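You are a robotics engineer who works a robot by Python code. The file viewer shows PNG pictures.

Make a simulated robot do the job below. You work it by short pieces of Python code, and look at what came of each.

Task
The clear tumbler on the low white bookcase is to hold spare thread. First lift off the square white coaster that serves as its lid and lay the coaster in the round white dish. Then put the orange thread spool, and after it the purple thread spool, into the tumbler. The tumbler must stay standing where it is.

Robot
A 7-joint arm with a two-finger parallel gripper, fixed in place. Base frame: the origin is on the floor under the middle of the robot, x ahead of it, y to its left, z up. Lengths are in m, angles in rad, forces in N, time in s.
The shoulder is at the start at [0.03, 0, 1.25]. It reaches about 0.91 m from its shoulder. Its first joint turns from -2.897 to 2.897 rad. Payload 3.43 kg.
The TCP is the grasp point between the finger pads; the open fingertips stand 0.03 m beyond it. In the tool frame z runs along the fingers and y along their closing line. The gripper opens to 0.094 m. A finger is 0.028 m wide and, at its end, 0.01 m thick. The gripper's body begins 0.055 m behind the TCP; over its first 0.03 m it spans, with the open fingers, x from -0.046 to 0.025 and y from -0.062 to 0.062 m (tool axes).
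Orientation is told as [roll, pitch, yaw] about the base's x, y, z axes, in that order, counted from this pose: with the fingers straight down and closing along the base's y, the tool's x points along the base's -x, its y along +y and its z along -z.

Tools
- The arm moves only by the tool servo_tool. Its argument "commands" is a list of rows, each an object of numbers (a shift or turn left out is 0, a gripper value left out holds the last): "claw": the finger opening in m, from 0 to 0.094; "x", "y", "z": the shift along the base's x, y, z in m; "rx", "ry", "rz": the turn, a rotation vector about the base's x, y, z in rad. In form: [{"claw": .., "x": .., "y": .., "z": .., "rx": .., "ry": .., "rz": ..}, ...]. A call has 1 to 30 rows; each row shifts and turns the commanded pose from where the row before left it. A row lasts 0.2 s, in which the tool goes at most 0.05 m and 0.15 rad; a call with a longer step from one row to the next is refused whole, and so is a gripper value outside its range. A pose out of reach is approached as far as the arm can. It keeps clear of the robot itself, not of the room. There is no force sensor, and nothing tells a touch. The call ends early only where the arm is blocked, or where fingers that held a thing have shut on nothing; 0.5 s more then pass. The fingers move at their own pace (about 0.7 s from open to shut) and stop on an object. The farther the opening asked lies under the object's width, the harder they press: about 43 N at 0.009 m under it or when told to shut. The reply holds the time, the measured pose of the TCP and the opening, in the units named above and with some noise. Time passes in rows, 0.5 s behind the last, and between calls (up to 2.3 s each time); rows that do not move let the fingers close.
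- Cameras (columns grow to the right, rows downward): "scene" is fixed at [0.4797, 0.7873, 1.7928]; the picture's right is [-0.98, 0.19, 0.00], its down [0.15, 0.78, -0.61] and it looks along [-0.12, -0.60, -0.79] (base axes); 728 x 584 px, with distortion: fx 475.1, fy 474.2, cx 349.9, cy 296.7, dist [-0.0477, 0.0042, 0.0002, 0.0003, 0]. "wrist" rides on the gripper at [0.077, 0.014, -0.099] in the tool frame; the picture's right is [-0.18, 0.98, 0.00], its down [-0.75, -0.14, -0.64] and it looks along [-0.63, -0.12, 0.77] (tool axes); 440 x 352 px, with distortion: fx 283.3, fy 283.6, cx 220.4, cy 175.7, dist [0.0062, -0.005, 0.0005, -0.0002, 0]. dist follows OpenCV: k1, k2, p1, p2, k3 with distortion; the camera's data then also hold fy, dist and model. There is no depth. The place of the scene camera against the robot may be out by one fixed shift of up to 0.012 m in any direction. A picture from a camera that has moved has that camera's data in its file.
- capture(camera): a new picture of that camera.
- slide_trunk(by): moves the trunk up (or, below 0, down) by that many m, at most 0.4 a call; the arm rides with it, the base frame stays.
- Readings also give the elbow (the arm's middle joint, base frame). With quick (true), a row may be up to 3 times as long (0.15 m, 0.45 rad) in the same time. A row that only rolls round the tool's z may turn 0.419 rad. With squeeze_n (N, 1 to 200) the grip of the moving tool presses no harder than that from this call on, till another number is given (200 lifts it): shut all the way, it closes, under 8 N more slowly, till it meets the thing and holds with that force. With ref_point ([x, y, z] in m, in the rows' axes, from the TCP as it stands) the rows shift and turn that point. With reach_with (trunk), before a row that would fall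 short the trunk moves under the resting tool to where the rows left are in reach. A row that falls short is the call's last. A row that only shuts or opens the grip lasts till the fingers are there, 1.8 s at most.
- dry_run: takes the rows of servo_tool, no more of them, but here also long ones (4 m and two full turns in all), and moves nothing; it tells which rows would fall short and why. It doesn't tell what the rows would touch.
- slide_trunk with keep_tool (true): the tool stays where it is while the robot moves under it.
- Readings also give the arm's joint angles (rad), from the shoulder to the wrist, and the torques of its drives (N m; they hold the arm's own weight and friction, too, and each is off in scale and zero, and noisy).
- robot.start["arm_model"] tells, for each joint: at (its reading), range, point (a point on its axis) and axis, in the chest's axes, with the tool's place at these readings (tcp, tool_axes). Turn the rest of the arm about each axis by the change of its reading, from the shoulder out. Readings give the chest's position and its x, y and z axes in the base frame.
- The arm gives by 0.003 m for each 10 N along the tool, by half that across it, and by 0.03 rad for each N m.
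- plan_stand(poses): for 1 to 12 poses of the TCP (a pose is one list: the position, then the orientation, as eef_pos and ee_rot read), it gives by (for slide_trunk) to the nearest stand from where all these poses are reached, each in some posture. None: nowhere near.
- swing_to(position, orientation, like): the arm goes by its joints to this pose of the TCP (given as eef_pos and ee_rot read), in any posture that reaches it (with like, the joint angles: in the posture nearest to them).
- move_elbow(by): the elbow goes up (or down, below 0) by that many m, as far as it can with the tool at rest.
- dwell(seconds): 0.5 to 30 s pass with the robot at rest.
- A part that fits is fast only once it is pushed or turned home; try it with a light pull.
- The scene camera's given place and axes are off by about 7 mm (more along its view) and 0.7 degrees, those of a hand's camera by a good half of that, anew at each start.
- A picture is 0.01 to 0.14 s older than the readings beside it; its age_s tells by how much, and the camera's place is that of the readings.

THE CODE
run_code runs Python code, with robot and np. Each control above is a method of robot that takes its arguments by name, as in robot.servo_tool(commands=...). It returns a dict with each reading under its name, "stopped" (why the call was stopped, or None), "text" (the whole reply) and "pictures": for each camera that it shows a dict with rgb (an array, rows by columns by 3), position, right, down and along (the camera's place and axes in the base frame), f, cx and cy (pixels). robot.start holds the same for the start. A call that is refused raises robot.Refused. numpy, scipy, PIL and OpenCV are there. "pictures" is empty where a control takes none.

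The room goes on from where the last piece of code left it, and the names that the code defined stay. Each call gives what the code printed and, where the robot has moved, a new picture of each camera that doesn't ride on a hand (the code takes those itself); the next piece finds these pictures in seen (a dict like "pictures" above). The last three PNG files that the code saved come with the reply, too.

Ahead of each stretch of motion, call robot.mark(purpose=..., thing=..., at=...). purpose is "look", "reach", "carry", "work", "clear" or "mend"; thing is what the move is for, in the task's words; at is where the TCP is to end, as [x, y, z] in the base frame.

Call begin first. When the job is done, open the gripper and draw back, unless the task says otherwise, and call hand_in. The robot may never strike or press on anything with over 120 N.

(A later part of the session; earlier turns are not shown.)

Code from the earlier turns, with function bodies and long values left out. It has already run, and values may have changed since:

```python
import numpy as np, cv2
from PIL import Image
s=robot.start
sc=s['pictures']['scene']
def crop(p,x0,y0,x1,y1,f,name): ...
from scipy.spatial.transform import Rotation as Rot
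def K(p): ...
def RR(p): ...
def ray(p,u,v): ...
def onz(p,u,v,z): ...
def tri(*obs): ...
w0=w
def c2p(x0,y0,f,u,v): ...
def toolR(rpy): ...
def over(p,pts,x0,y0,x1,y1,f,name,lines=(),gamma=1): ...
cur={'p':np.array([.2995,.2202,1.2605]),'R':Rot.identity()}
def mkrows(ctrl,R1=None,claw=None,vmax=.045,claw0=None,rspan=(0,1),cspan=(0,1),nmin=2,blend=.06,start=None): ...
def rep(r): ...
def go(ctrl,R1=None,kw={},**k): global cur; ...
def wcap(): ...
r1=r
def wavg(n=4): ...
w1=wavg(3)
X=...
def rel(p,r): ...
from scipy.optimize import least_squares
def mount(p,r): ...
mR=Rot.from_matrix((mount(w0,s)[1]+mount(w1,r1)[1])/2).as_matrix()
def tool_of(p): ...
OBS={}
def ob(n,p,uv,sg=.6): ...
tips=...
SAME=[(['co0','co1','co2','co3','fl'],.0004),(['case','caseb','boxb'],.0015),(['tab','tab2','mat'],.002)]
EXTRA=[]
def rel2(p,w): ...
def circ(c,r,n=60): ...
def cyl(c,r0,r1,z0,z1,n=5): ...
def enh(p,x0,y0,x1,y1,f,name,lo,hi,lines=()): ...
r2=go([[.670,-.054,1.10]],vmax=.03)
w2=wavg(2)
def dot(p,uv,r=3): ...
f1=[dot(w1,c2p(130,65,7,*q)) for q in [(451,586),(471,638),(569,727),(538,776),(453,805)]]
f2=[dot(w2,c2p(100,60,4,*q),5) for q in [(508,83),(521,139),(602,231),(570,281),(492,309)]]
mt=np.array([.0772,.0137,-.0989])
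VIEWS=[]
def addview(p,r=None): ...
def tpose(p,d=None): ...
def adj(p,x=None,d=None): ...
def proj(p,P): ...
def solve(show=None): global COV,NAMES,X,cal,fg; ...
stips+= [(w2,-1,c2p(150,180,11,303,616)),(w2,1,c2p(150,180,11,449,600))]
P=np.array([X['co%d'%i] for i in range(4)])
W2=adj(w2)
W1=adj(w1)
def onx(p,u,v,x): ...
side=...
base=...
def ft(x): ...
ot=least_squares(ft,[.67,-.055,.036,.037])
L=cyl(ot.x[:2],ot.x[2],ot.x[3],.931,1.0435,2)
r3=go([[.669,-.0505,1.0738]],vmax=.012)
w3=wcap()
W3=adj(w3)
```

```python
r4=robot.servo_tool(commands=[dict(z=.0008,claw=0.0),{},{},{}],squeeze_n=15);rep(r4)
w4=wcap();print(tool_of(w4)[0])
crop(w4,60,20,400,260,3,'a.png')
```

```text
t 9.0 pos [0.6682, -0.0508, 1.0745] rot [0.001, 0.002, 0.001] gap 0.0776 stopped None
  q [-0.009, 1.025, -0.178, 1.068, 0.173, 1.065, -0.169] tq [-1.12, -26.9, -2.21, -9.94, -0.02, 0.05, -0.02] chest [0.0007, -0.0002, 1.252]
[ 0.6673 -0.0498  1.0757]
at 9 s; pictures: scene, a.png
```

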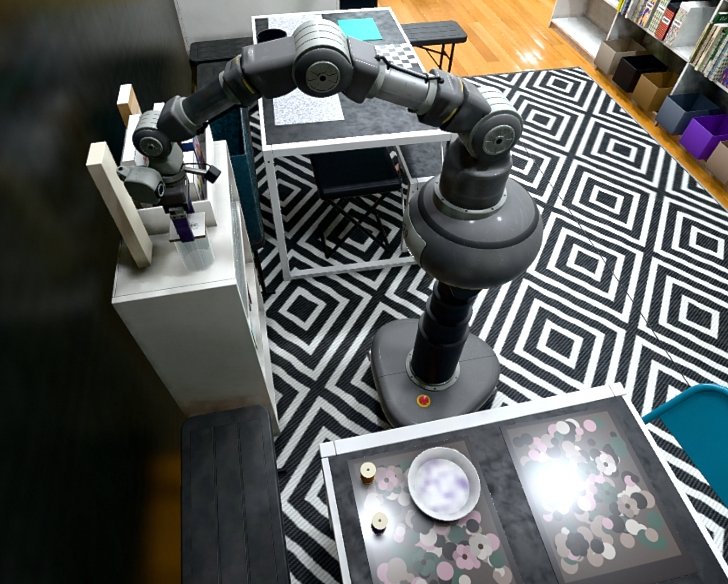

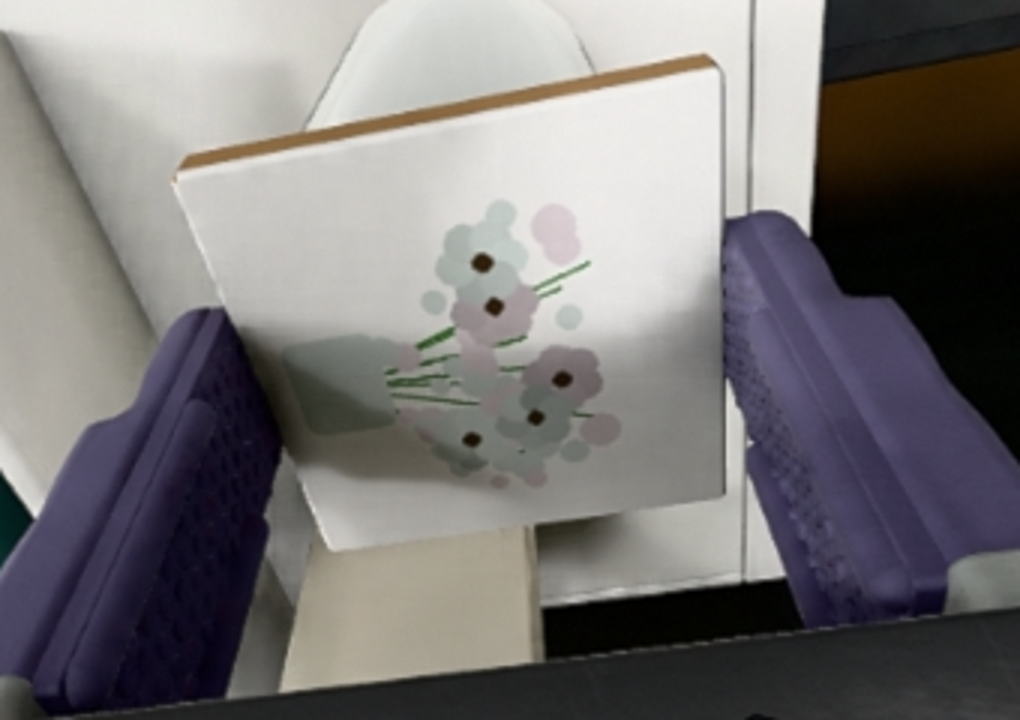

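```python
S=adj(sc)
def fitcirc(P):
    P=np.array(P);A=np.c_[2*P[:,:2],np.ones(len(P))];k=np.linalg.lstsq(A,(P[:,:2]**2).sum(1),rcond=None)[0];return k[:2],np.sqrt(k[2]+k[:2]@k[:2])
rim_sc=[c2p(320,420,5,*q) for q in [(440,300),(803,335),(600,135),(640,503),(500,165),(740,190),(500,440),(760,450)]]
flo_sc=[c2p(320,420,5,*q) for q in [(475,320),(747,345),(600,193),(620,475),(700,235),(505,230)]]
print('rim',fitcirc([onz(S,*q,.79) for q in rim_sc]),'floor',fitcirc([onz(S,*q,.753) for q in flo_sc]))
print('purple',onz(S,*c2p(320,420,5,299,502),.80))
def ontool(p,uv,ax,val):
    t,T=tpose(p);o,d=ray(adj(p),*uv);o=T.T@(o-t);d=T.T@d;return o+d*(val-o[ax])/d[ax]
for q in [(249,148),(330,130),(365,143),(465,272),(552,277),(670,415),(750,485),(850,600),(335,298),(305,330)]: print(q,ontool(w0,c2p(270,60,5,*q),0,.014))
robot.mark(purpose='carry',thing='square white coaster',at=[.222,.54,.785])
cur['p']=np.array([.6682,-.0503,1.0748])
r5=go([[.667,-.0495,1.105]],vmax=.014)
w5=wcap();addview(w5,r5)
crop(w5,0,0,440,300,2.4,'a.png')
sc5=robot.capture(camera='scene')['pictures']['scene'];crop(sc5,150,180,240,290,9,'b.png')
```

```text
rim (array([0.2192, 0.535 ]), np.float64(0.07476698357113103)) floor (array([0.2164, 0.5326]), np.float64(0.05852661283148044))
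purple [0.3681 0.582  0.8   ]
(249, 148) [0.014  0.049  0.0304]
(330, 130) [0.014  0.0565 0.0313]
(365, 143) [0.014  0.0584 0.0275]
(465, 272) [0.014  0.058  0.0031]
(552, 277) [0.014  0.0633 0.0004]
(670, 415) [ 0.014   0.0629 -0.0183]
(750, 485) [ 0.014   0.0638 -0.0262]
(850, 600) [ 0.014   0.0635 -0.0369]
(335, 298) [0.014  0.0481 0.0023]
(305, 330) [ 0.014   0.0447 -0.0015]
t 10.5 pos [0.6675, -0.0501, 1.1048] rot [0.001, 0.002, 0.001] gap 0.0776 stopped None
  q [-0.01, 0.979, -0.18, 1.063, 0.168, 1.114, -0.166] tq [-1.22, -26.85, -2.15, -9.49, -0.01, 0.05, -0.02] chest [0.0006, -0.0002, 1.252]
  rows 4 err [ 0.0005 -0.0006 -0.0002] []
at 10 s; pictures: scene, a.png, b.png
```

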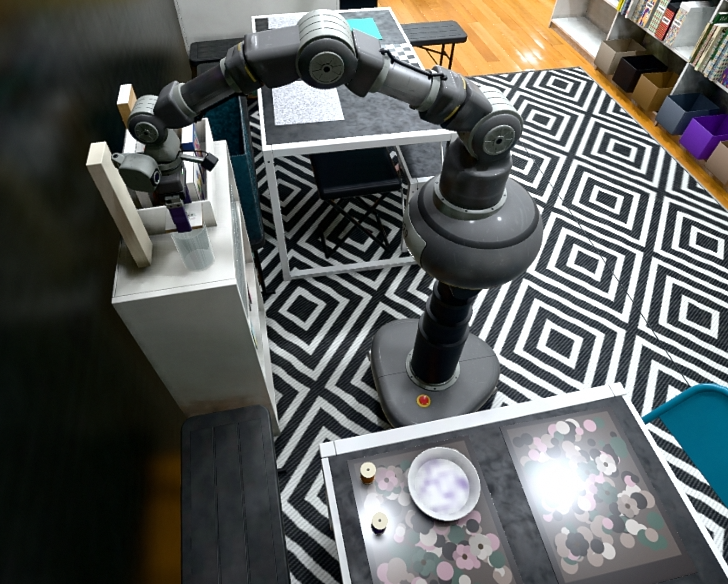

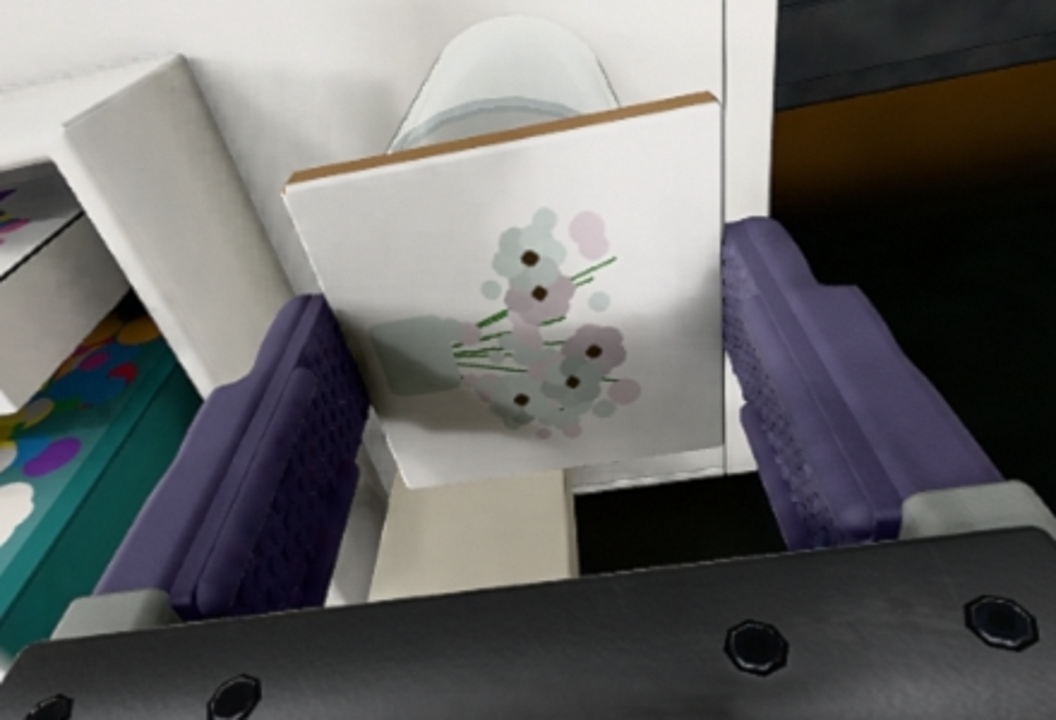

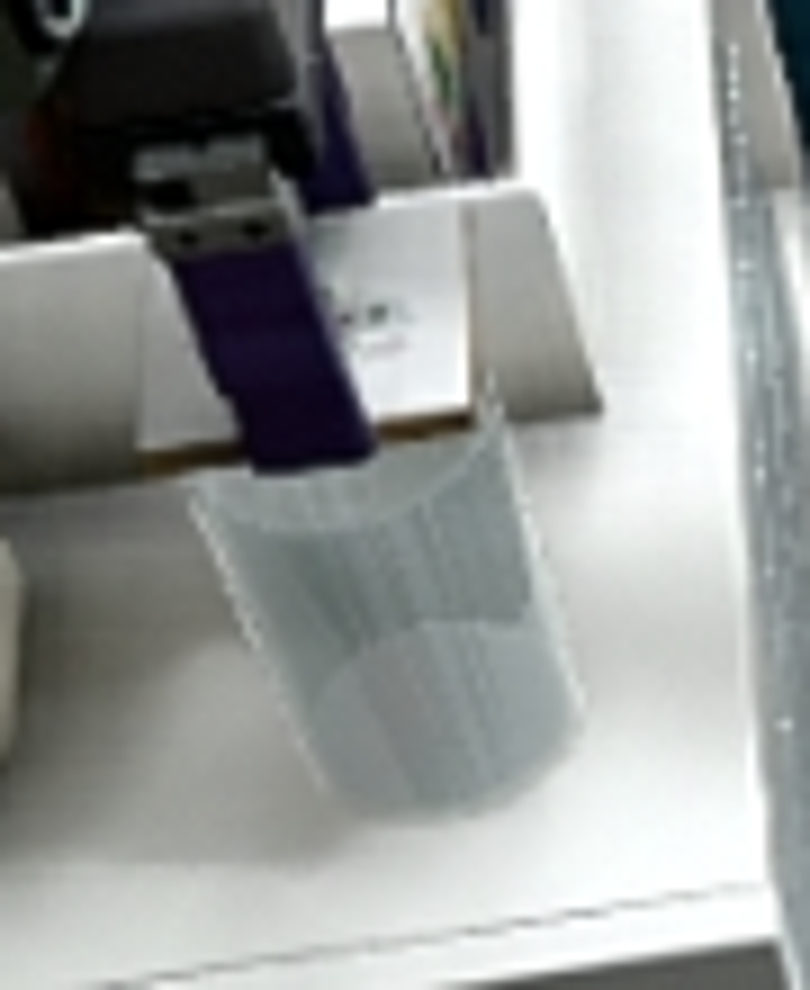

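```python
def fake(p,yaw,img):
    q=dict(img);q['t']=np.array(p,float);q['T']=toolR([0,0,yaw]);q['d']=np.zeros(6);return adj(q)
L=[circ([.219,.535,.79],.075),circ([.217,.533,.753],.058),circ([.367,.4815,.8],.016),circ([.367,.4815,.75],.016),circ([.368,.582,.8],.016),circ([.368,.582,.75],.016)]
ims=[]
for p,y in [([.218,.534,.99],.3),([.218,.534,.99],.9),([.218,.534,.99],1.2),([.218,.534,.87],.3),([.218,.534,.87],.9),([.218,.534,.87],1.2)]:
    over(fake(p,y,w5),[],0,0,440,352,1,'t.png',L);ims.append(np.array(Image.open('t.png')))
Image.fromarray(np.vstack([np.hstack(ims[:3]),np.hstack(ims[3:])])).save('t.png')
for poses in ([[.669,-.054,1.13,0,0,0],[.669,-.054,1.05,0,0,0],[.218,.534,.785,0,0,.9],[.367,.4815,.81,0,0,.9],[.368,.582,.81,0,0,.9]],):
    print(robot.plan_stand(poses=poses)['text'])
```

```text
by: None
at 10 s; pictures: scene, t.png
```

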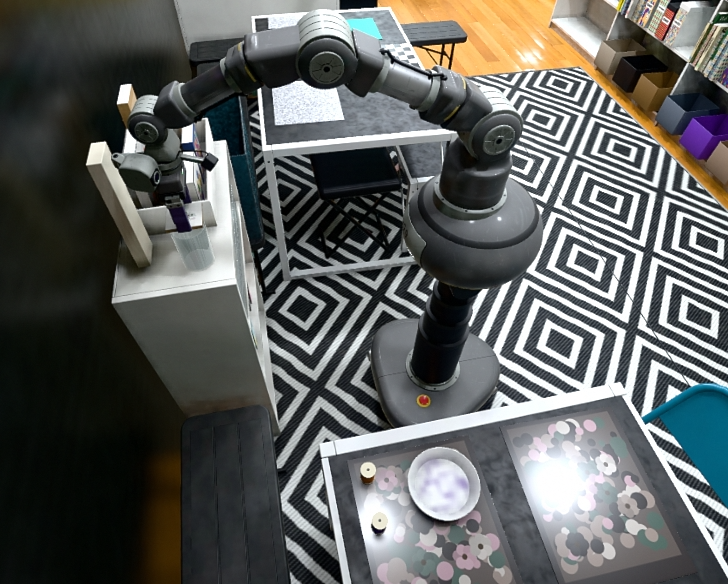

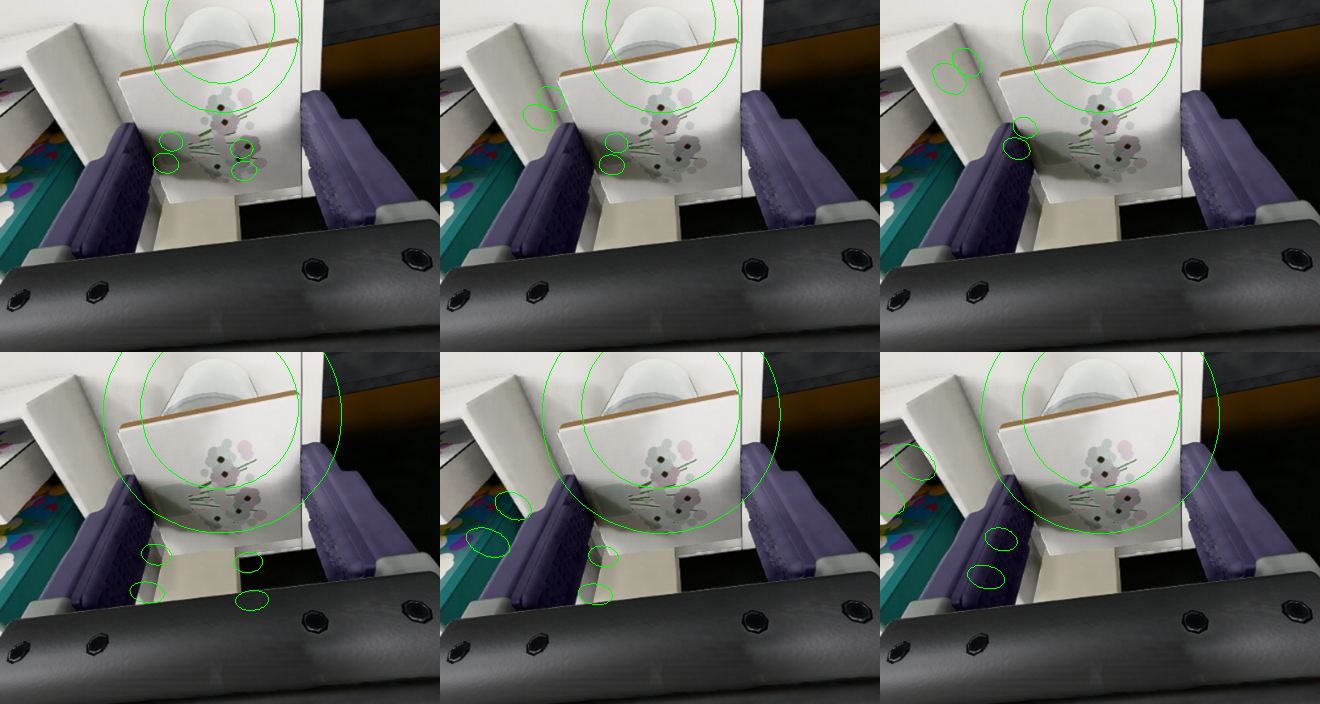

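```python
for pz in [[.669,-.054,1.13,0,0,0],[.669,-.054,1.05,0,0,0],[.218,.534,.785,0,0,.9],[.367,.4815,.81,0,0,.9],[.368,.582,.81,0,0,.9],[.368,.582,.81,0,-.1,1.04],[.368,.582,.81,0,-.15,1.04],[.368,.582,.81,0,-.2,1.04],[.368,.582,.81,0,-.25,1.04]]:
    print(pz,robot.plan_stand(poses=[pz])['text'])
def dry(seq):
    p=cur['p'];R=cur['R'];rows=[]
    for q in seq:
        Rn=Rot.from_euler('xyz',q[3:]);v=(Rn*R.inv()).as_rotvec();d=np.array(q[:3])-p
        rows.append(dict(x=float(d[0]),y=float(d[1]),z=float(d[2]),rx=float(v[0]),ry=float(v[1]),rz=float(v[2])));p=np.array(q[:3]);R=Rn
    return robot.dry_run(commands=rows)['text']
for pit in (0,-.08,-.12,-.16,-.2):
    print(pit,dry([[.55,.15,1.11,0,0,.2],[.218,.534,.9,0,0,.9],[.218,.534,.785,0,0,.9],[.367,.4815,.81,0,0,.9],[.368,.582,.87,0,pit,1.04],[.368,.582,.812,0,pit,1.04]]))
```

```text
[0.669, -0.054, 1.13, 0, 0, 0] by: 0.0
[0.669, -0.054, 1.05, 0, 0, 0] by: 0.0
[0.218, 0.534, 0.785, 0, 0, 0.9] by: -0.2
[0.367, 0.4815, 0.81, 0, 0, 0.9] by: -0.2
[0.368, 0.582, 0.81, 0, 0, 0.9] by: None
[0.368, 0.582, 0.81, 0, -0.1, 1.04] by: -0.2
[0.368, 0.582, 0.81, 0, -0.15, 1.04] by: -0.2
[0.368, 0.582, 0.81, 0, -0.2, 1.04] by: -0.2
[0.368, 0.582, 0.81, 0, -0.25, 1.04] by: -0.2
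0 would fall short: row 6 (row 6: the arm is stretched; short by 0.021 m and 0.0 rad; the last pose is in reach with the trunk moved by -0.05 m; with reach_with the robot looks for a place from which the rows are in reach)
-0.08 every row is in reach
-0.12 every row is in reach
-0.16 every row is in reach
-0.2 every row is in reach
at 10 s; pictures: scene
```

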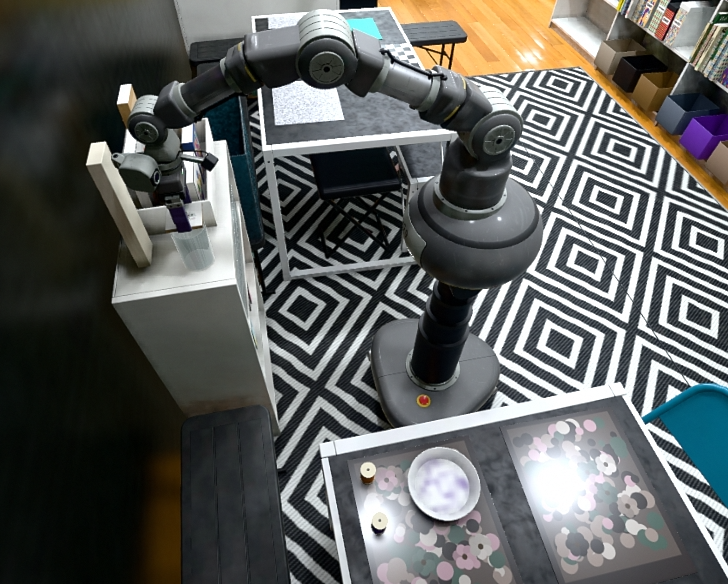

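```python
robot.mark(purpose='carry',thing='square white coaster',at=[.218,.534,.785])
r6=go([[.62,.05,1.12],[.44,.33,1.08],[.218,.534,1.0]],Rot.from_euler('z',.9),blend=.15)
w6=wcap();addview(w6,r6);sc6=robot.capture(camera='scene')['pictures']['scene']
over(adj(w6),[],0,0,440,300,2.4,'a.png',L)
```

```text
t 15.0 pos [0.2189, 0.5331, 0.9985] rot [0.0, 0.004, 0.9] gap 0.0776 stopped None
  q [-1.227, 0.949, 0.005, 1.48, -0.005, 0.717, 0.335] tq [-1.4, -24.68, -0.6, -7.82, 0.02, -0.07, -0.01] chest [0.0003, 0.0001, 1.2518]
  rows 20 err [ 0.0009 -0.0009 -0.0015] []
at 15 s; pictures: scene, a.png
```

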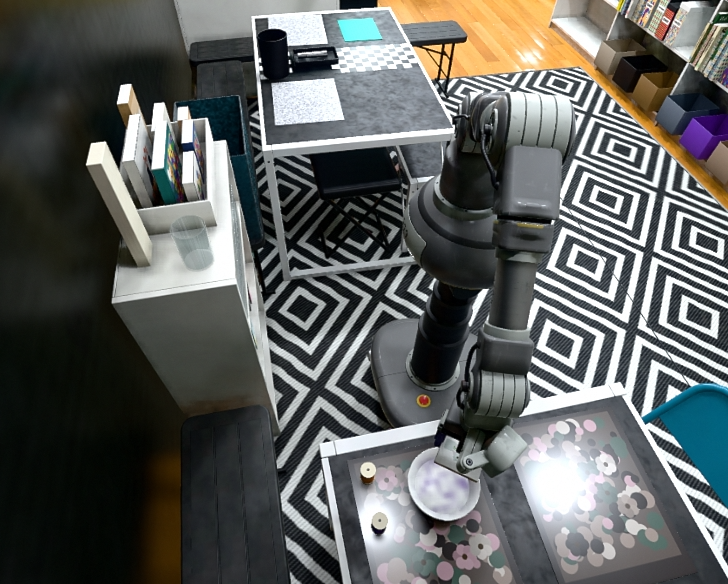

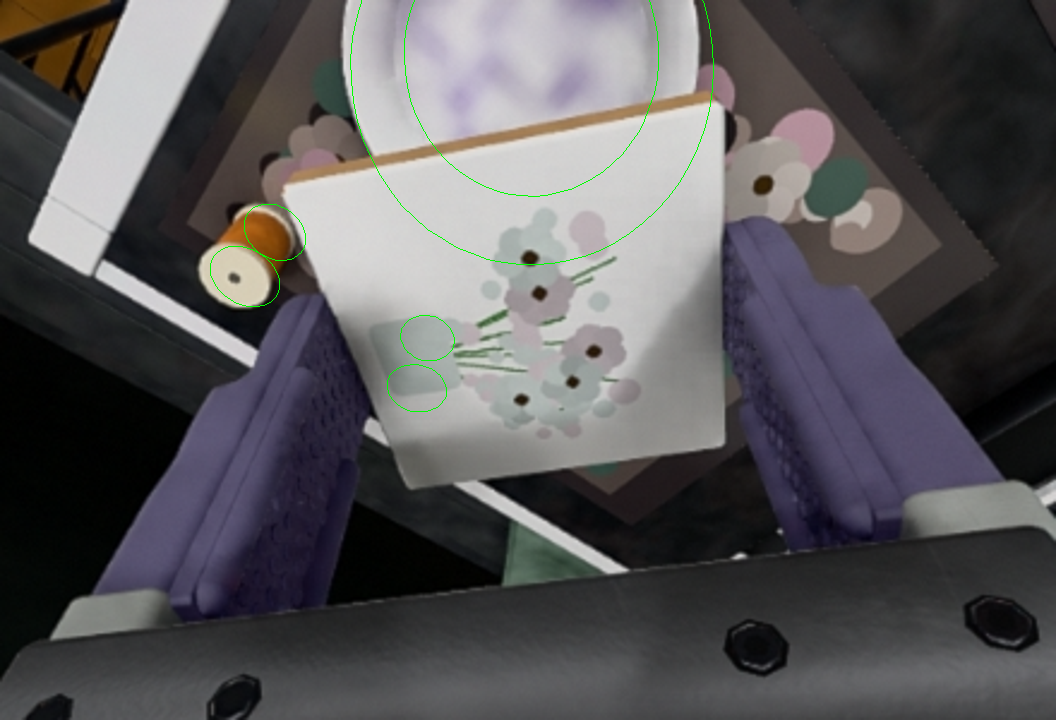

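```python
r7=robot.slide_trunk(by=-.13);rep(r7)
w7=wcap();addview(w7,r7)
over(adj(w7),[],0,0,440,300,2.4,'a.png')
crop(w6,0,0,180,140,6,'b.png')
crop(w6,220,0,440,140,5,'c.png')
```

```text
t 17.2 pos [0.2175, 0.5334, 0.871] rot [0.002, 0.004, 0.9] gap 0.0776 stopped None
  q [-1.23, 0.948, 0.002, 1.478, 0.002, 0.719, 0.33] tq [-0.61, -25.49, -0.72, -8.12, -0.15, 0.01, 0.03] chest [-0.0002, 0.0004, 1.1227]
at 17 s; pictures: scene, a.png, b.png, c.png
```

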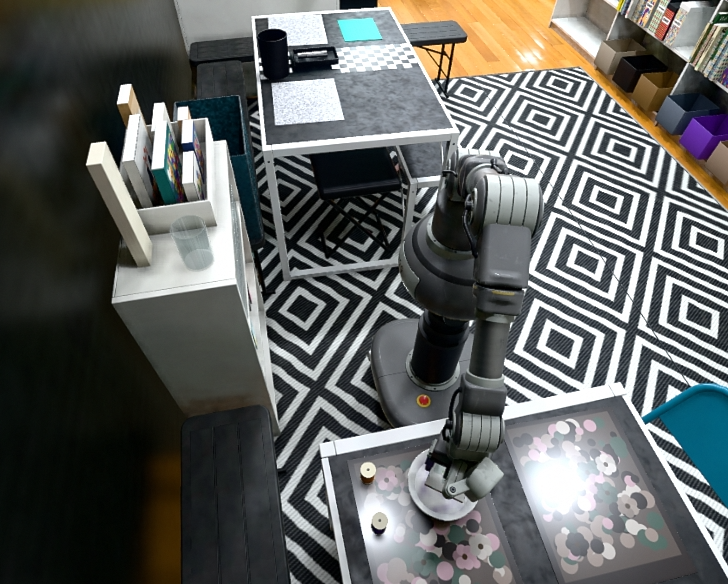

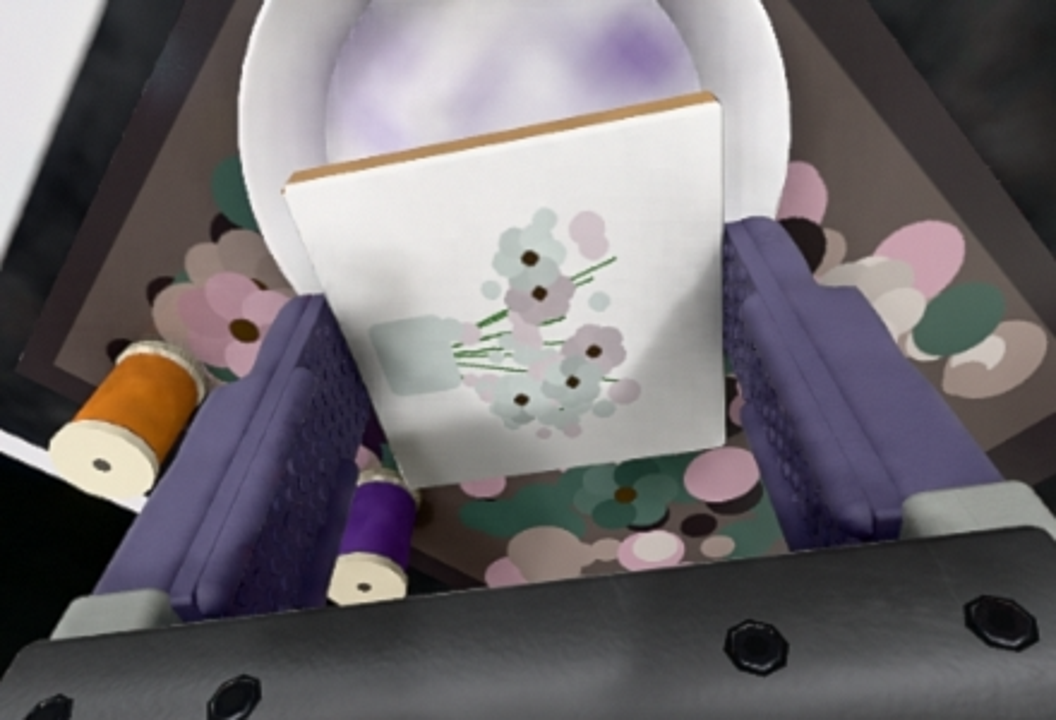

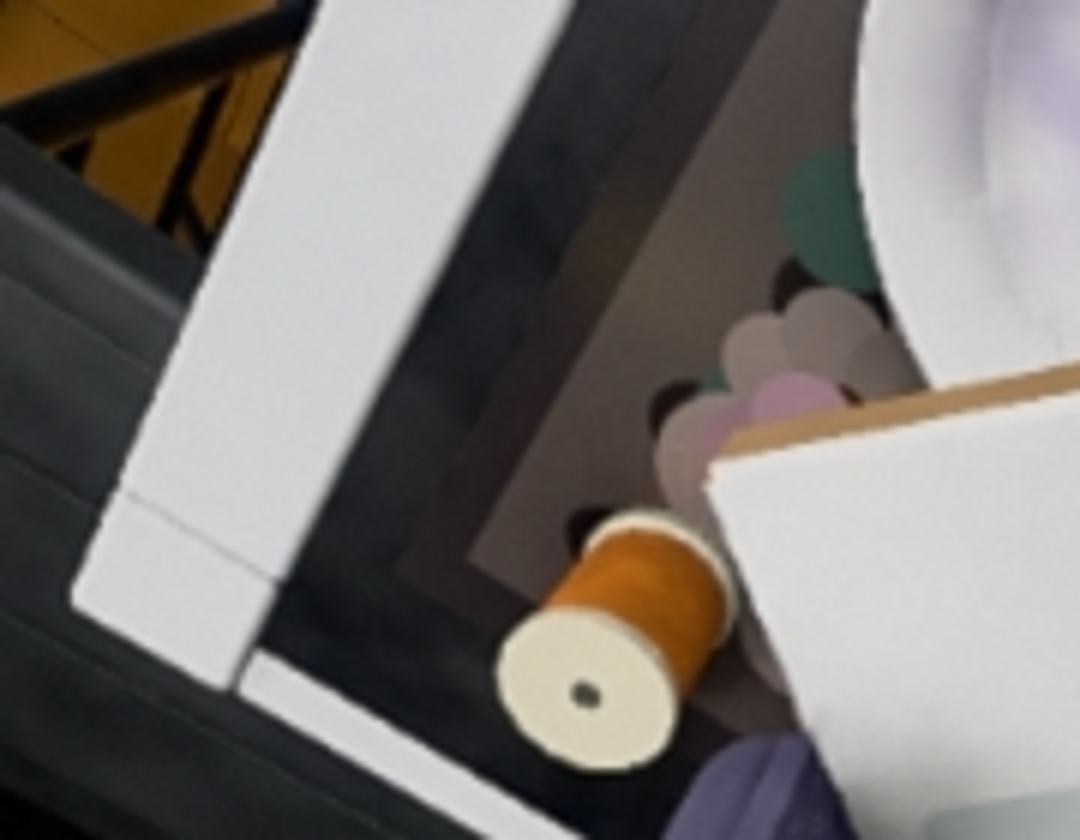

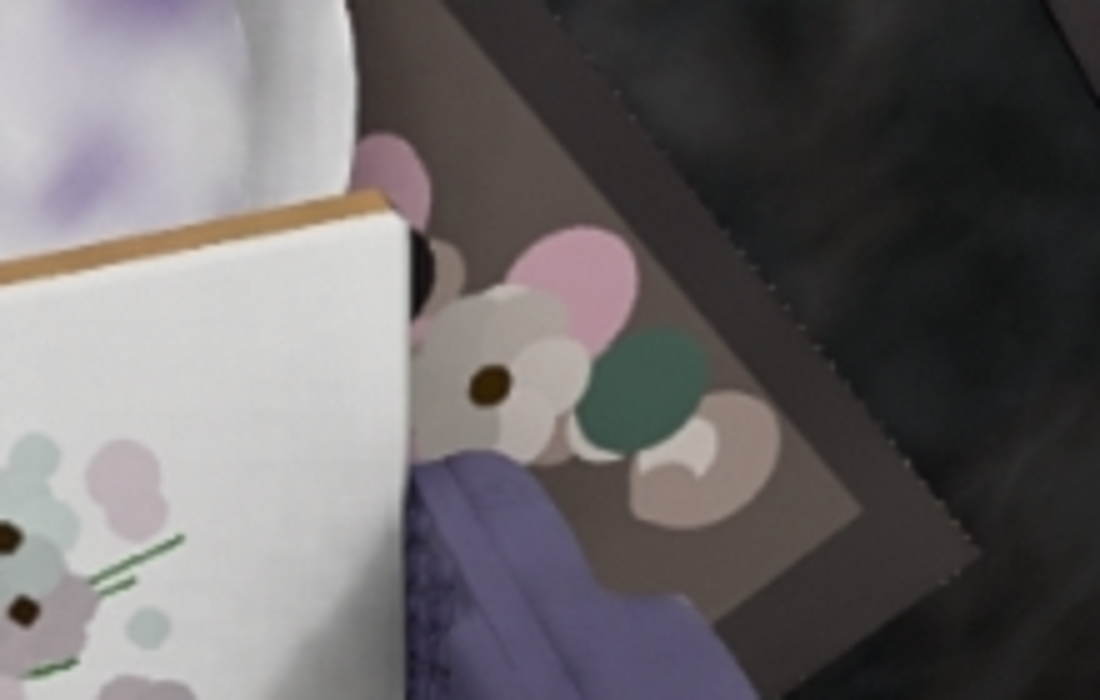

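```python
A7=lambda u,v:c2p(0,0,2.4,u,v);B6=lambda u,v:c2p(0,0,6,u,v);C6=lambda u,v:c2p(220,0,5,u,v);SB=lambda u,v:c2p(320,420,5,u,v)
ob('or',w6,dot(w6,B6(586,694),4),.3);ob('or',w7,dot(w7,A7(101,465),5),.3)
ob('pu',sc,dot(sc,SB(299,502)),.3);ob('pu',w7,dot(w7,A7(363,587),4),.3)
ob('tab',w6,B6(124,490));ob('tab2',w6,B6(280,585));ob('mat',w6,B6(395,571),.8);ob('mat',w7,A7(16,371),.9)
ob('mat2',w6,B6(467,559));ob('mat2',w7,A7(54,365));ob('mat2',w0,c2p(280,0,6,393,138));ob('mat2',sc,SB(170,220),.9)
ob('m1',sc,SB(333,300),.4);ob('m1',w7,A7(244,330),.4)
ob('m2',sc,SB(803,632),.4);ob('m2',w6,C6(490,385),.4)
ob('m3',sc,SB(518,711),.4);ob('m3',w7,A7(625,494),.4)
ob('m4',w6,C6(668,463),.8);ob('m4',w7,A7(975,361),.8)
ob('m5',sc,SB(625,755),.5);ob('m5',w7,A7(722,475),.7)
SAME[2]=(['tab','tab2'],.0005)
SAME.append((['mat','mat2','m1','m2','m3','m4','m5'],.0003))
o=solve(['or','pu','tab','tab2','mat','mat2','m1','m2','m3','m4','m5','f0','case'])
S=adj(sc);W6=adj(w6);W7=adj(w7)
def fit3(obs,x0):
    def f(x):
        out=[]
        for p,uv in obs:
            C=proj(p,circ(x[:3],x[3],721));d=np.linalg.norm(C-uv,axis=1);i=min(d.argmin(),719);t=C[i+1]-C[i];t/=np.linalg.norm(t);e=np.array(uv)-C[i];out.append(t[0]*e[1]-t[1]*e[0])
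        return np.array(out)
    o=least_squares(f,x0,x_scale=.001,diff_step=1e-5,loss='soft_l1');print(o.x,'sd',np.sqrt(np.diag(np.linalg.pinv(o.jac.T@o.jac))),np.round(o.fun,1));return o.x
rim=fit3([(S,q) for q in rim_sc]+[(W6,B6(*q)) for q in [(868,5),(858,130),(880,280),(925,380)]]+[(W6,C6(*q)) for q in [(346,5),(358,100),(352,185)]]+[(W7,A7(*q)) for q in [(265,3),(238,120),(258,225),(295,290),(760,3),(791,130),(778,215)]],[.22,.53,.79,.075])
flo=fit3([(S,q) for q in flo_sc]+[(W6,B6(*q)) for q in [(985,130),(1000,10)]]+[(W6,C6(*q)) for q in [(247,90),(237,10)]]+[(W7,A7(*q)) for q in [(368,5),(338,55),(326,120),(660,5),(698,85)]],[.22,.53,.755,.058])
L=[circ(rim[:3],rim[3]),circ(flo[:3],flo[3])]
enh(W7,90,0,340,130,4,'a.png',130,240,L)
enh(S,400,440,490,530,10,'b.png',130,255,L)
enh(W6,130,0,310,90,5.5,'c.png',130,240,L)
```

```text
view 0 [ 0.0002 -0.0001 -0.0001 -0.0004 -0.0002 -0.0001] [0.2993 0.22   1.2596]
view 1 [ 0.0001  0.0009  0.0003  0.0003 -0.0001  0.001 ] [ 0.5998 -0.0154  1.1483]
view 2 [-0.0004 -0.0003  0.     -0.0001  0.0001 -0.0002] [ 0.6705 -0.0537  1.0977]
view 3 [ 0.0003 -0.0007 -0.0002 -0.      0.0001 -0.    ] [ 0.6689 -0.0504  1.073 ]
view 4 [ 0. -0. -0. -0.  0.  0.] [ 0.6668 -0.05    1.1042]
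view 5 [-0.0002  0.0002  0.0001  0.0004  0.0004  0.0002] [0.2174 0.5329 0.9996]
view 6 [ 0.0001  0.0001 -0.      0.     -0.0001 -0.0002] [0.2178 0.5334 0.8708]
cost 20.831079736657664 112 
cal [-0.0068 -0.0109 -0.0103  0.0008  0.0059 -0.0079 -0.0023 -0.0003  0.0037
 -0.0017 -0.0019 -0.0016] 
sd [0.0033 0.0033 0.0026 0.004  0.0033 0.0022 0.0007 0.0004 0.0011 0.002
 0.0022 0.0018] fg [0.014  0.0485 0.0296]
case [0.5858 0.0396 0.9317] [0.001  0.0007 0.0018] [[-0.1, 0.2], [-0.1, 0.3], [-0.0, -0.1]]
or [0.3679 0.4786 0.804 ] [0.0012 0.0007 0.0017] [[0.3, 0.1], [-0.2, 0.1], [0.0, -0.0], [-0.0, 0.0]]
tab [0.4237 0.385  0.7509] [0.0014 0.0009 0.0022] [[-0.5, 0.2], [0.5, -0.1], [-0.1, -0.4]]
tab2 [0.4243 0.417  0.7508] [0.0014 0.0009 0.0022] [[-0.1, -0.3], [-0.0, -0.2], [0.1, 0.2]]
mat [0.4033 0.4348 0.7535] [0.0014 0.0009 0.0019] [[0.0, 0.1], [-0.2, -0.1], [0.1, 0.3], [-0.1, -0.2]]
f0 [ 0.6514 -0.0471  1.0502] [0.0008 0.0005 0.0012] [[0.0, -0.0], [0.0, -0.0], [0.3, -0.2], [-0.0, 0.0]]
pu [0.3682 0.5784 0.8036] [0.0012 0.0009 0.0016] [[-0.0, -0.0], [0.0, 0.0]]
mat2 [0.3907 0.445  0.7535] [0.0013 0.0008 0.0019] [[0.0, 0.2], [0.1, -0.2], [-0.1, 0.1], [-0.1, 0.1]]
m1 [0.3296 0.4922 0.7535] [0.0011 0.0008 0.0019] [[0.0, 0.0], [-0.0, -0.0]]
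m2 [0.1795 0.6565 0.7534] [0.001  0.0013 0.0019] [[0.1, -0.0], [-0.0, 0.0]]
m3 [0.2981 0.6596 0.7534] [0.0012 0.0013 0.0019] [[-0.1, -0.1], [0.1, 0.1]]
m4 [0.1615 0.7074 0.7535] [0.001  0.0018 0.0019] [[0.8, -0.1], [-0.5, -0.0]]
m5 [0.2622 0.6831 0.7534] [0.0012 0.0015 0.0019] [[-0.1, -0.1], [0.1, 0.1]]
[0.2182 0.5286 0.7804 0.0745] sd [0.0005 0.0004 0.0015 0.0005] [ 0.   0.3  0.3  0.1  0.9  0.8 -0.2 -0.1  0.1 -0.2  0.4  0.1  0.2  0.5
  0.7 -0.1  0.2 -0.1 -0.6 -0.8 -0.2 -0. ]
[0.2183 0.528  0.7548 0.0572] sd [0.0007 0.0007 0.0031 0.0006] [-0.2  0.2  0.4  0.8  0.7  0.6 -0.3 -0.3 -0.4  0.3 -0.2  0.4 -0.1  0.1
 -0.4]
at 17 s; pictures: a.png, b.png, c.png
```

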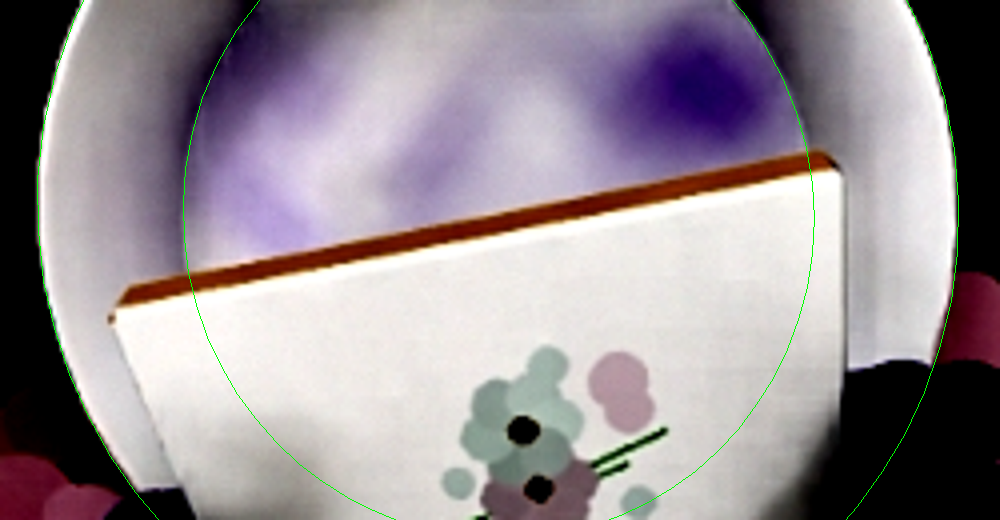

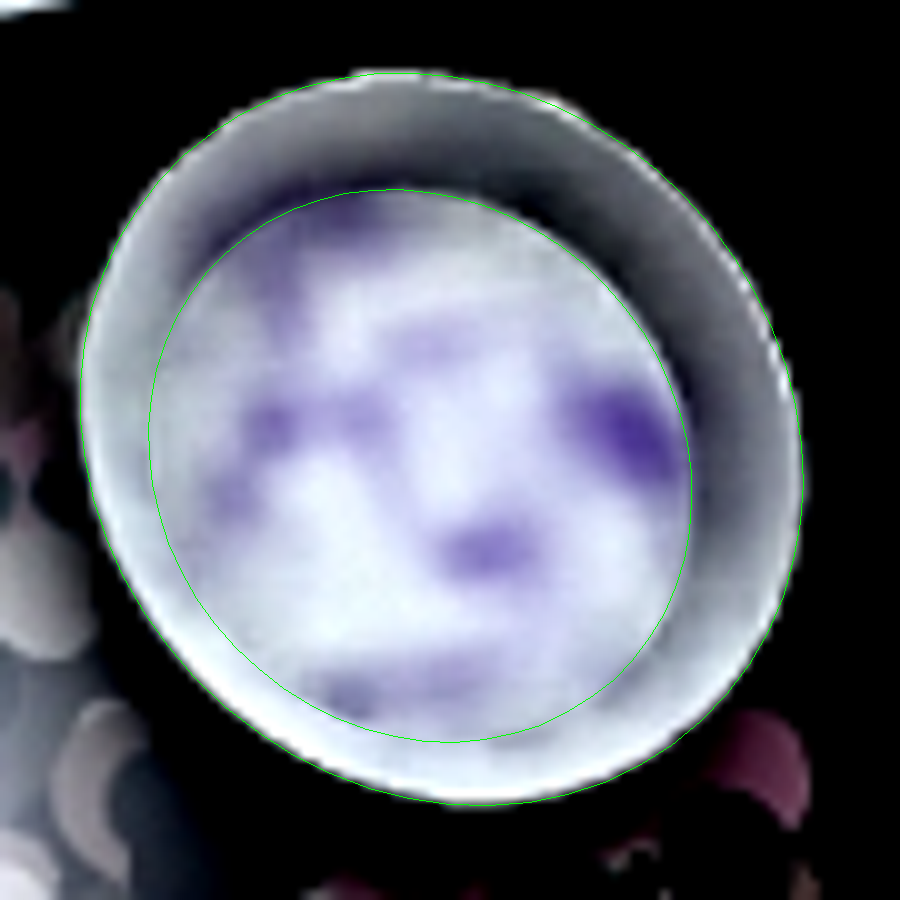

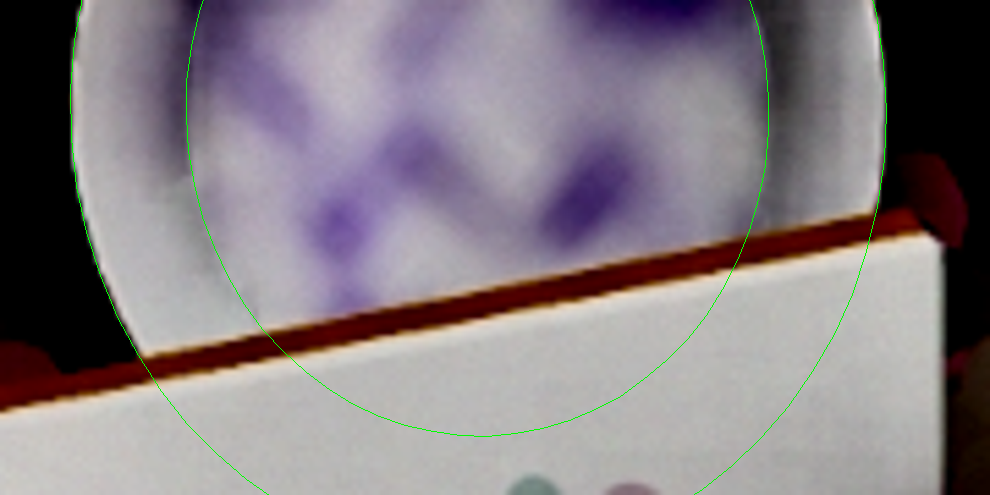

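```python
print(tri((S,*c2p(400,440,10,635,435)),(W7,*c2p(90,0,4,703,90))))
print(tri((S,*c2p(400,440,10,487,552)),(W6,*c2p(130,0,5.5,585,197))))
print(tri((S,*c2p(400,440,10,270,428)),(W6,*c2p(130,0,5.5,338,228))))
# coaster in the hand
C0=np.mean([X['co%d'%i] for i in range(4)],0);F=np.array([X['f%d'%i] for i in range(5)]+[X['co%d'%i] for i in range(4)])-C0
uv=np.array([dot(w7,A7(*q),6) for q in [(529,258),(539,293),(594,351),(572,382),(521,400)]]+[A7(*q) for q in [(408,490),(280,189),(722,102),(725,446)]])
t7,T7=tpose(w7)
g=least_squares(lambda x:((proj(W7,x[:3]+Rot.from_euler('z',x[3]).apply(F))-uv)*np.r_[[1]*5,[.3]*4][:,None]).ravel(),[.218,.533,.846,.9])
print(g.x,np.round(g.fun,1),'rel',g.x[:3]-t7)
off=g.x[:3]-t7
cur['p']=t7.copy()
tgt=[.2182-off[0],.5284-off[1],.7575+.008-off[2]];print(tgt)
assert abs(tgt[2]-.79)<.003 and np.abs(off[:2]).max()<.004
robot.mark(purpose='carry',thing='square white coaster',at=[float(v) for v in tgt])
r8=go([[tgt[0],tgt[1],.83],tgt],vmax=.018,blend=.02)
w8=wcap();addview(w8,r8)
over(adj(w8),[],0,0,440,300,2.4,'a.png',L)
print(np.array([dot(w8,q,6) for q in uv[:5]])-uv[:5])
```

```text
(array([0.1729, 0.5338, 0.7574]), [5.8081673771104944e-05, 5.808167377101975e-05])
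(array([0.2106, 0.5497, 0.7552]), [2.9132636756693324e-05, 2.9132636756839847e-05])
(array([0.2477, 0.5159, 0.7554]), [8.271574140285843e-05, 8.271574140288654e-05])
[0.2175 0.5339 0.8473 0.899 ] [-0.1 -0.1 -0.  -0.   0.   0.1 -0.   0.   0.   0.   0.1 -0.   0.2 -0.
  0.  -0.1 -0.1  0. ] rel [-0.0002  0.0005 -0.0235]
[np.float64(0.2184221001827646), np.float64(0.5279307415576661), np.float64(0.7890370401370543)]
t 19.0 pos [0.2192, 0.5273, 0.7889] rot [0.002, 0.003, 0.9] gap 0.0776 stopped None
  q [-1.223, 1.105, 0.003, 1.443, -0.003, 0.595, 0.33] tq [-1.37, -23.6, -1.08, -5.87, -0.16, 0.03, 0.02] chest [-0.0002, 0.0002, 1.1226]
  rows 8 err [ 0.0008 -0.0006 -0.0001] []
[[-0.0027 -0.0201]
 [-0.0082  0.007 ]
 [ 0.0045  0.0199]
 [-0.0148  0.0679]
 [-0.0169  0.0923]]
at 19 s; pictures: scene, a.png
```

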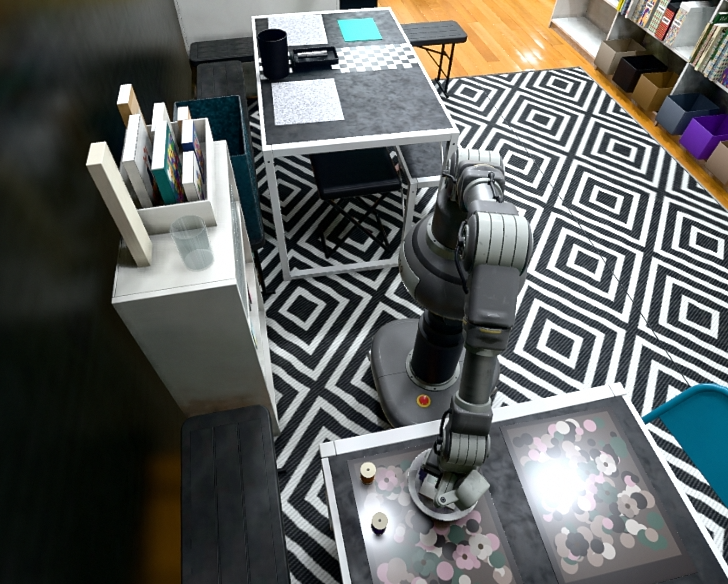

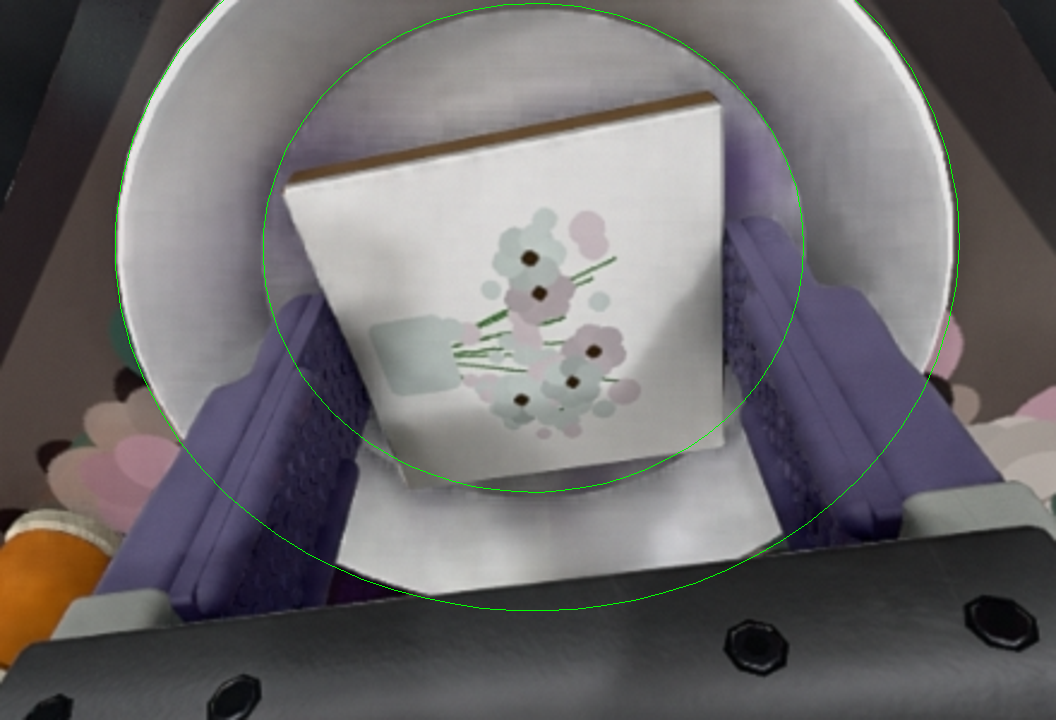

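```python
robot.mark(purpose='clear',thing='square white coaster',at=[.2184,.528,.84])
r=robot.servo_tool(commands=[dict(claw=.085)]);rep(r)
O=X['or']
robot.mark(purpose='reach',thing='orange thread spool',at=[float(O[0]),float(O[1]),.822])
r9=go([[cur['p'][0],cur['p'][1],.875],[O[0],O[1],.868]],claw=.06,cspan=(.45,1),vmax=.035,blend=.05)
w9=wcap();addview(w9,r9)
over(adj(w9),[X['or'],X['pu']],0,0,440,300,2.4,'a.png',[circ(O,.018),circ([O[0],O[1],.7535],.018)])
```

```text
t 19.6 pos [0.2183, 0.5278, 0.7893] rot [0.0, 0.003, 0.9] gap 0.0853 stopped None
  q [-1.225, 1.11, 0.003, 1.44, -0.003, 0.593, 0.33] tq [-1.16, -25.27, -1.01, -7.09, -0.06, -0.15, -0.02] chest [-0.0001, 0.0005, 1.1225]
t 22.2 pos [0.3686, 0.479, 0.8652] rot [-0.001, 0.004, 0.903] gap 0.0613 stopped None
  q [-0.939, 1.0, 0.026, 1.375, -0.035, 0.77, 0.077] tq [-1.93, -25.16, -0.81, -8.5, -0.1, 0.01, 0.02] chest [0.0, 0.0003, 1.1225]
  rows 10 err [ 0.0007  0.0004 -0.0028] []
at 22 s; pictures: scene, a.png
```

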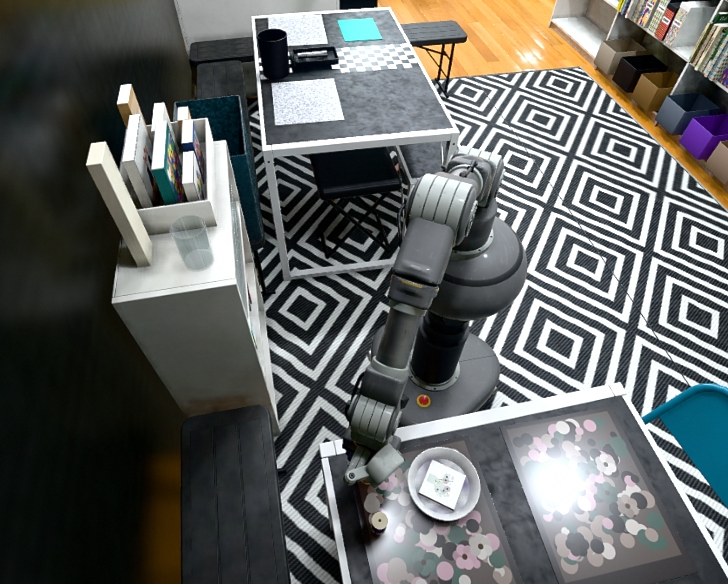

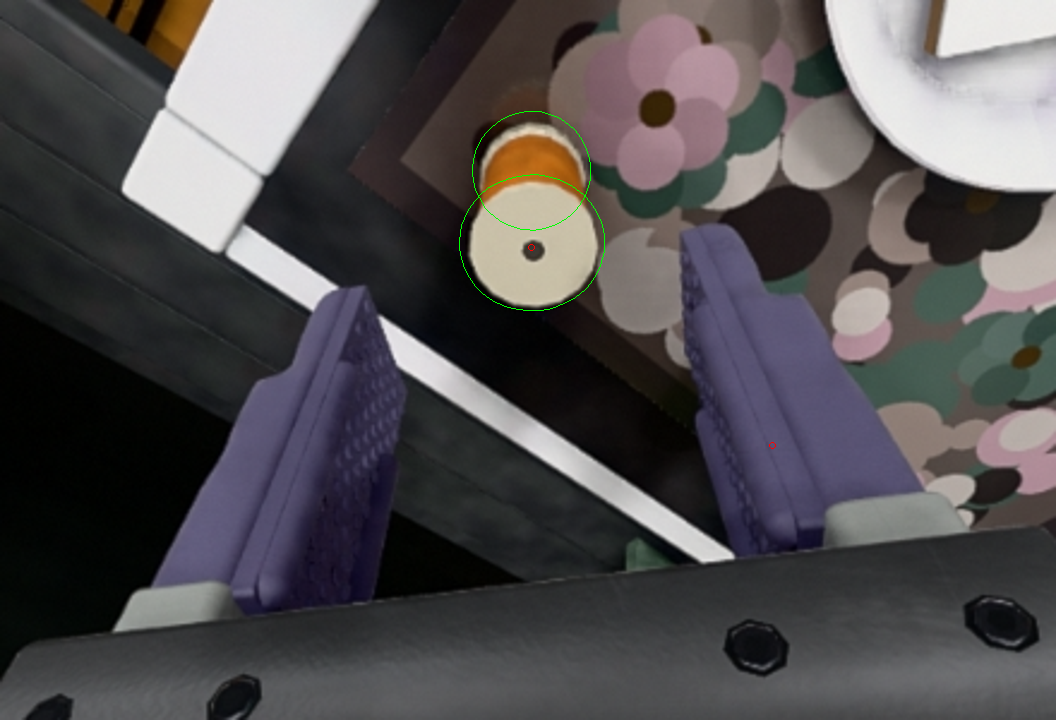

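```python
ob('or',w9,dot(w9,A7(533,250),7),.3);ob('m1',w9,A7(657,108),.4);ob('m3',w9,A7(1026,357),.4);ob('mat2',w9,A7(400,160));ob('tab2',w9,A7(264,177));ob('tab',w9,A7(163,106))
o=solve(['or','pu','m1','m3','mat2','f0'])
O=X['or'];cur['p']=tpose(w9)[0].copy()
tgt=[O[0],O[1],O[2]+.03-.012]
assert np.linalg.norm(np.array(tgt)-[.368,.479,.822])<.004
robot.mark(purpose='reach',thing='orange thread spool',at=[float(v) for v in tgt])
rows,end=mkrows([tgt],vmax=.018)
r10=robot.servo_tool(commands=rows+[dict(claw=0.0)],squeeze_n=15);rep(r10);cur=end
w10=wcap();addview(w10,r10);print(tpose(w10)[0])
over(adj(w10),[X['or'],X['pu']],0,0,440,300,2.4,'a.png',[circ(O,.016),circ([O[0],O[1],.7535],.016)])
S=adj(seen['scene'])
enh(S,160,200,230,280,12,'b.png',80,255,[circ([.6687,-.0538,1.042],.0398),circ([.6687,-.0538,.932],.0364)])
```

```text
view 0 [ 0.0001 -0.0001 -0.0002 -0.0005 -0.     -0.0003] [0.2992 0.22   1.2595]
view 1 [ 0.0001  0.0009  0.0003  0.0003 -0.      0.0009] [ 0.5998 -0.0154  1.1483]
view 2 [-0.0003 -0.0002  0.     -0.0001  0.0001 -0.0002] [ 0.6706 -0.0537  1.0977]
view 3 [ 0.0003 -0.0006 -0.0001 -0.      0.0001 -0.    ] [ 0.669  -0.0504  1.073 ]
view 4 [0. 0. 0. 0. 0. 0.] [ 0.6668 -0.05    1.1042]
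view 5 [-0.0002  0.0003  0.0002  0.0005  0.0003  0.0002] [0.2175 0.533  0.9997]
view 6 [ 0.0002  0.0003 -0.0001  0.     -0.0002  0.    ] [0.2179 0.5337 0.8708]
view 7 [-0.  0. -0.  0. -0. -0.] [0.2185 0.5275 0.7895]
view 8 [-0.0002 -0.0004  0.      0.0002  0.0001  0.0001] [0.3685 0.4787 0.866 ]
cost 22.293825198176087 124 
cal [-0.0068 -0.0108 -0.0097  0.0012  0.0058 -0.008  -0.0021 -0.0004  0.0037
 -0.0025 -0.0026 -0.0023] 
sd [0.0033 0.0032 0.0024 0.0038 0.0032 0.002  0.0007 0.0004 0.001  0.0017
 0.002  0.0016] fg [0.014  0.0486 0.0296]
or [0.368 0.479 0.804] [0.0008 0.0006 0.0015] [[0.3, 0.2], [-0.1, 0.2], [0.0, 0.0], [0.0, 0.1], [-0.0, -0.1]]
f0 [ 0.6514 -0.0471  1.0502] [0.0008 0.0005 0.0012] [[0.0, -0.0], [0.0, -0.0], [0.3, -0.2], [-0.0, 0.0]]
pu [0.3683 0.5789 0.8037] [0.001  0.0008 0.0014] [[-0.0, -0.0], [0.0, 0.0]]
mat2 [0.3907 0.4455 0.7535] [0.001  0.0007 0.0016] [[0.1, 0.2], [0.2, -0.2], [-0.1, -0.0], [-0.1, 0.1], [-0.2, -0.0]]
m1 [0.3298 0.4928 0.7535] [0.0008 0.0007 0.0016] [[-0.0, 0.1], [0.1, 0.1], [-0.1, -0.1]]
m3 [0.2982 0.66   0.7534] [0.0008 0.0011 0.0016] [[-0.1, -0.2], [0.0, -0.0], [0.1, 0.1]]
t 26.0 pos [0.368, 0.4784, 0.8235] rot [0.0, -0.002, 0.9] gap 0.0313 stopped None
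  q [-0.939, 1.084, 0.028, 1.351, -0.038, 0.705, 0.079] tq [-0.99, -25.65, -0.71, -8.13, -0.05, 0.01, -0.02] chest [-0.0001, 0.0003, 1.1225]
[0.368  0.4786 0.8236]
at 26 s; pictures: scene, a.png, b.png
```

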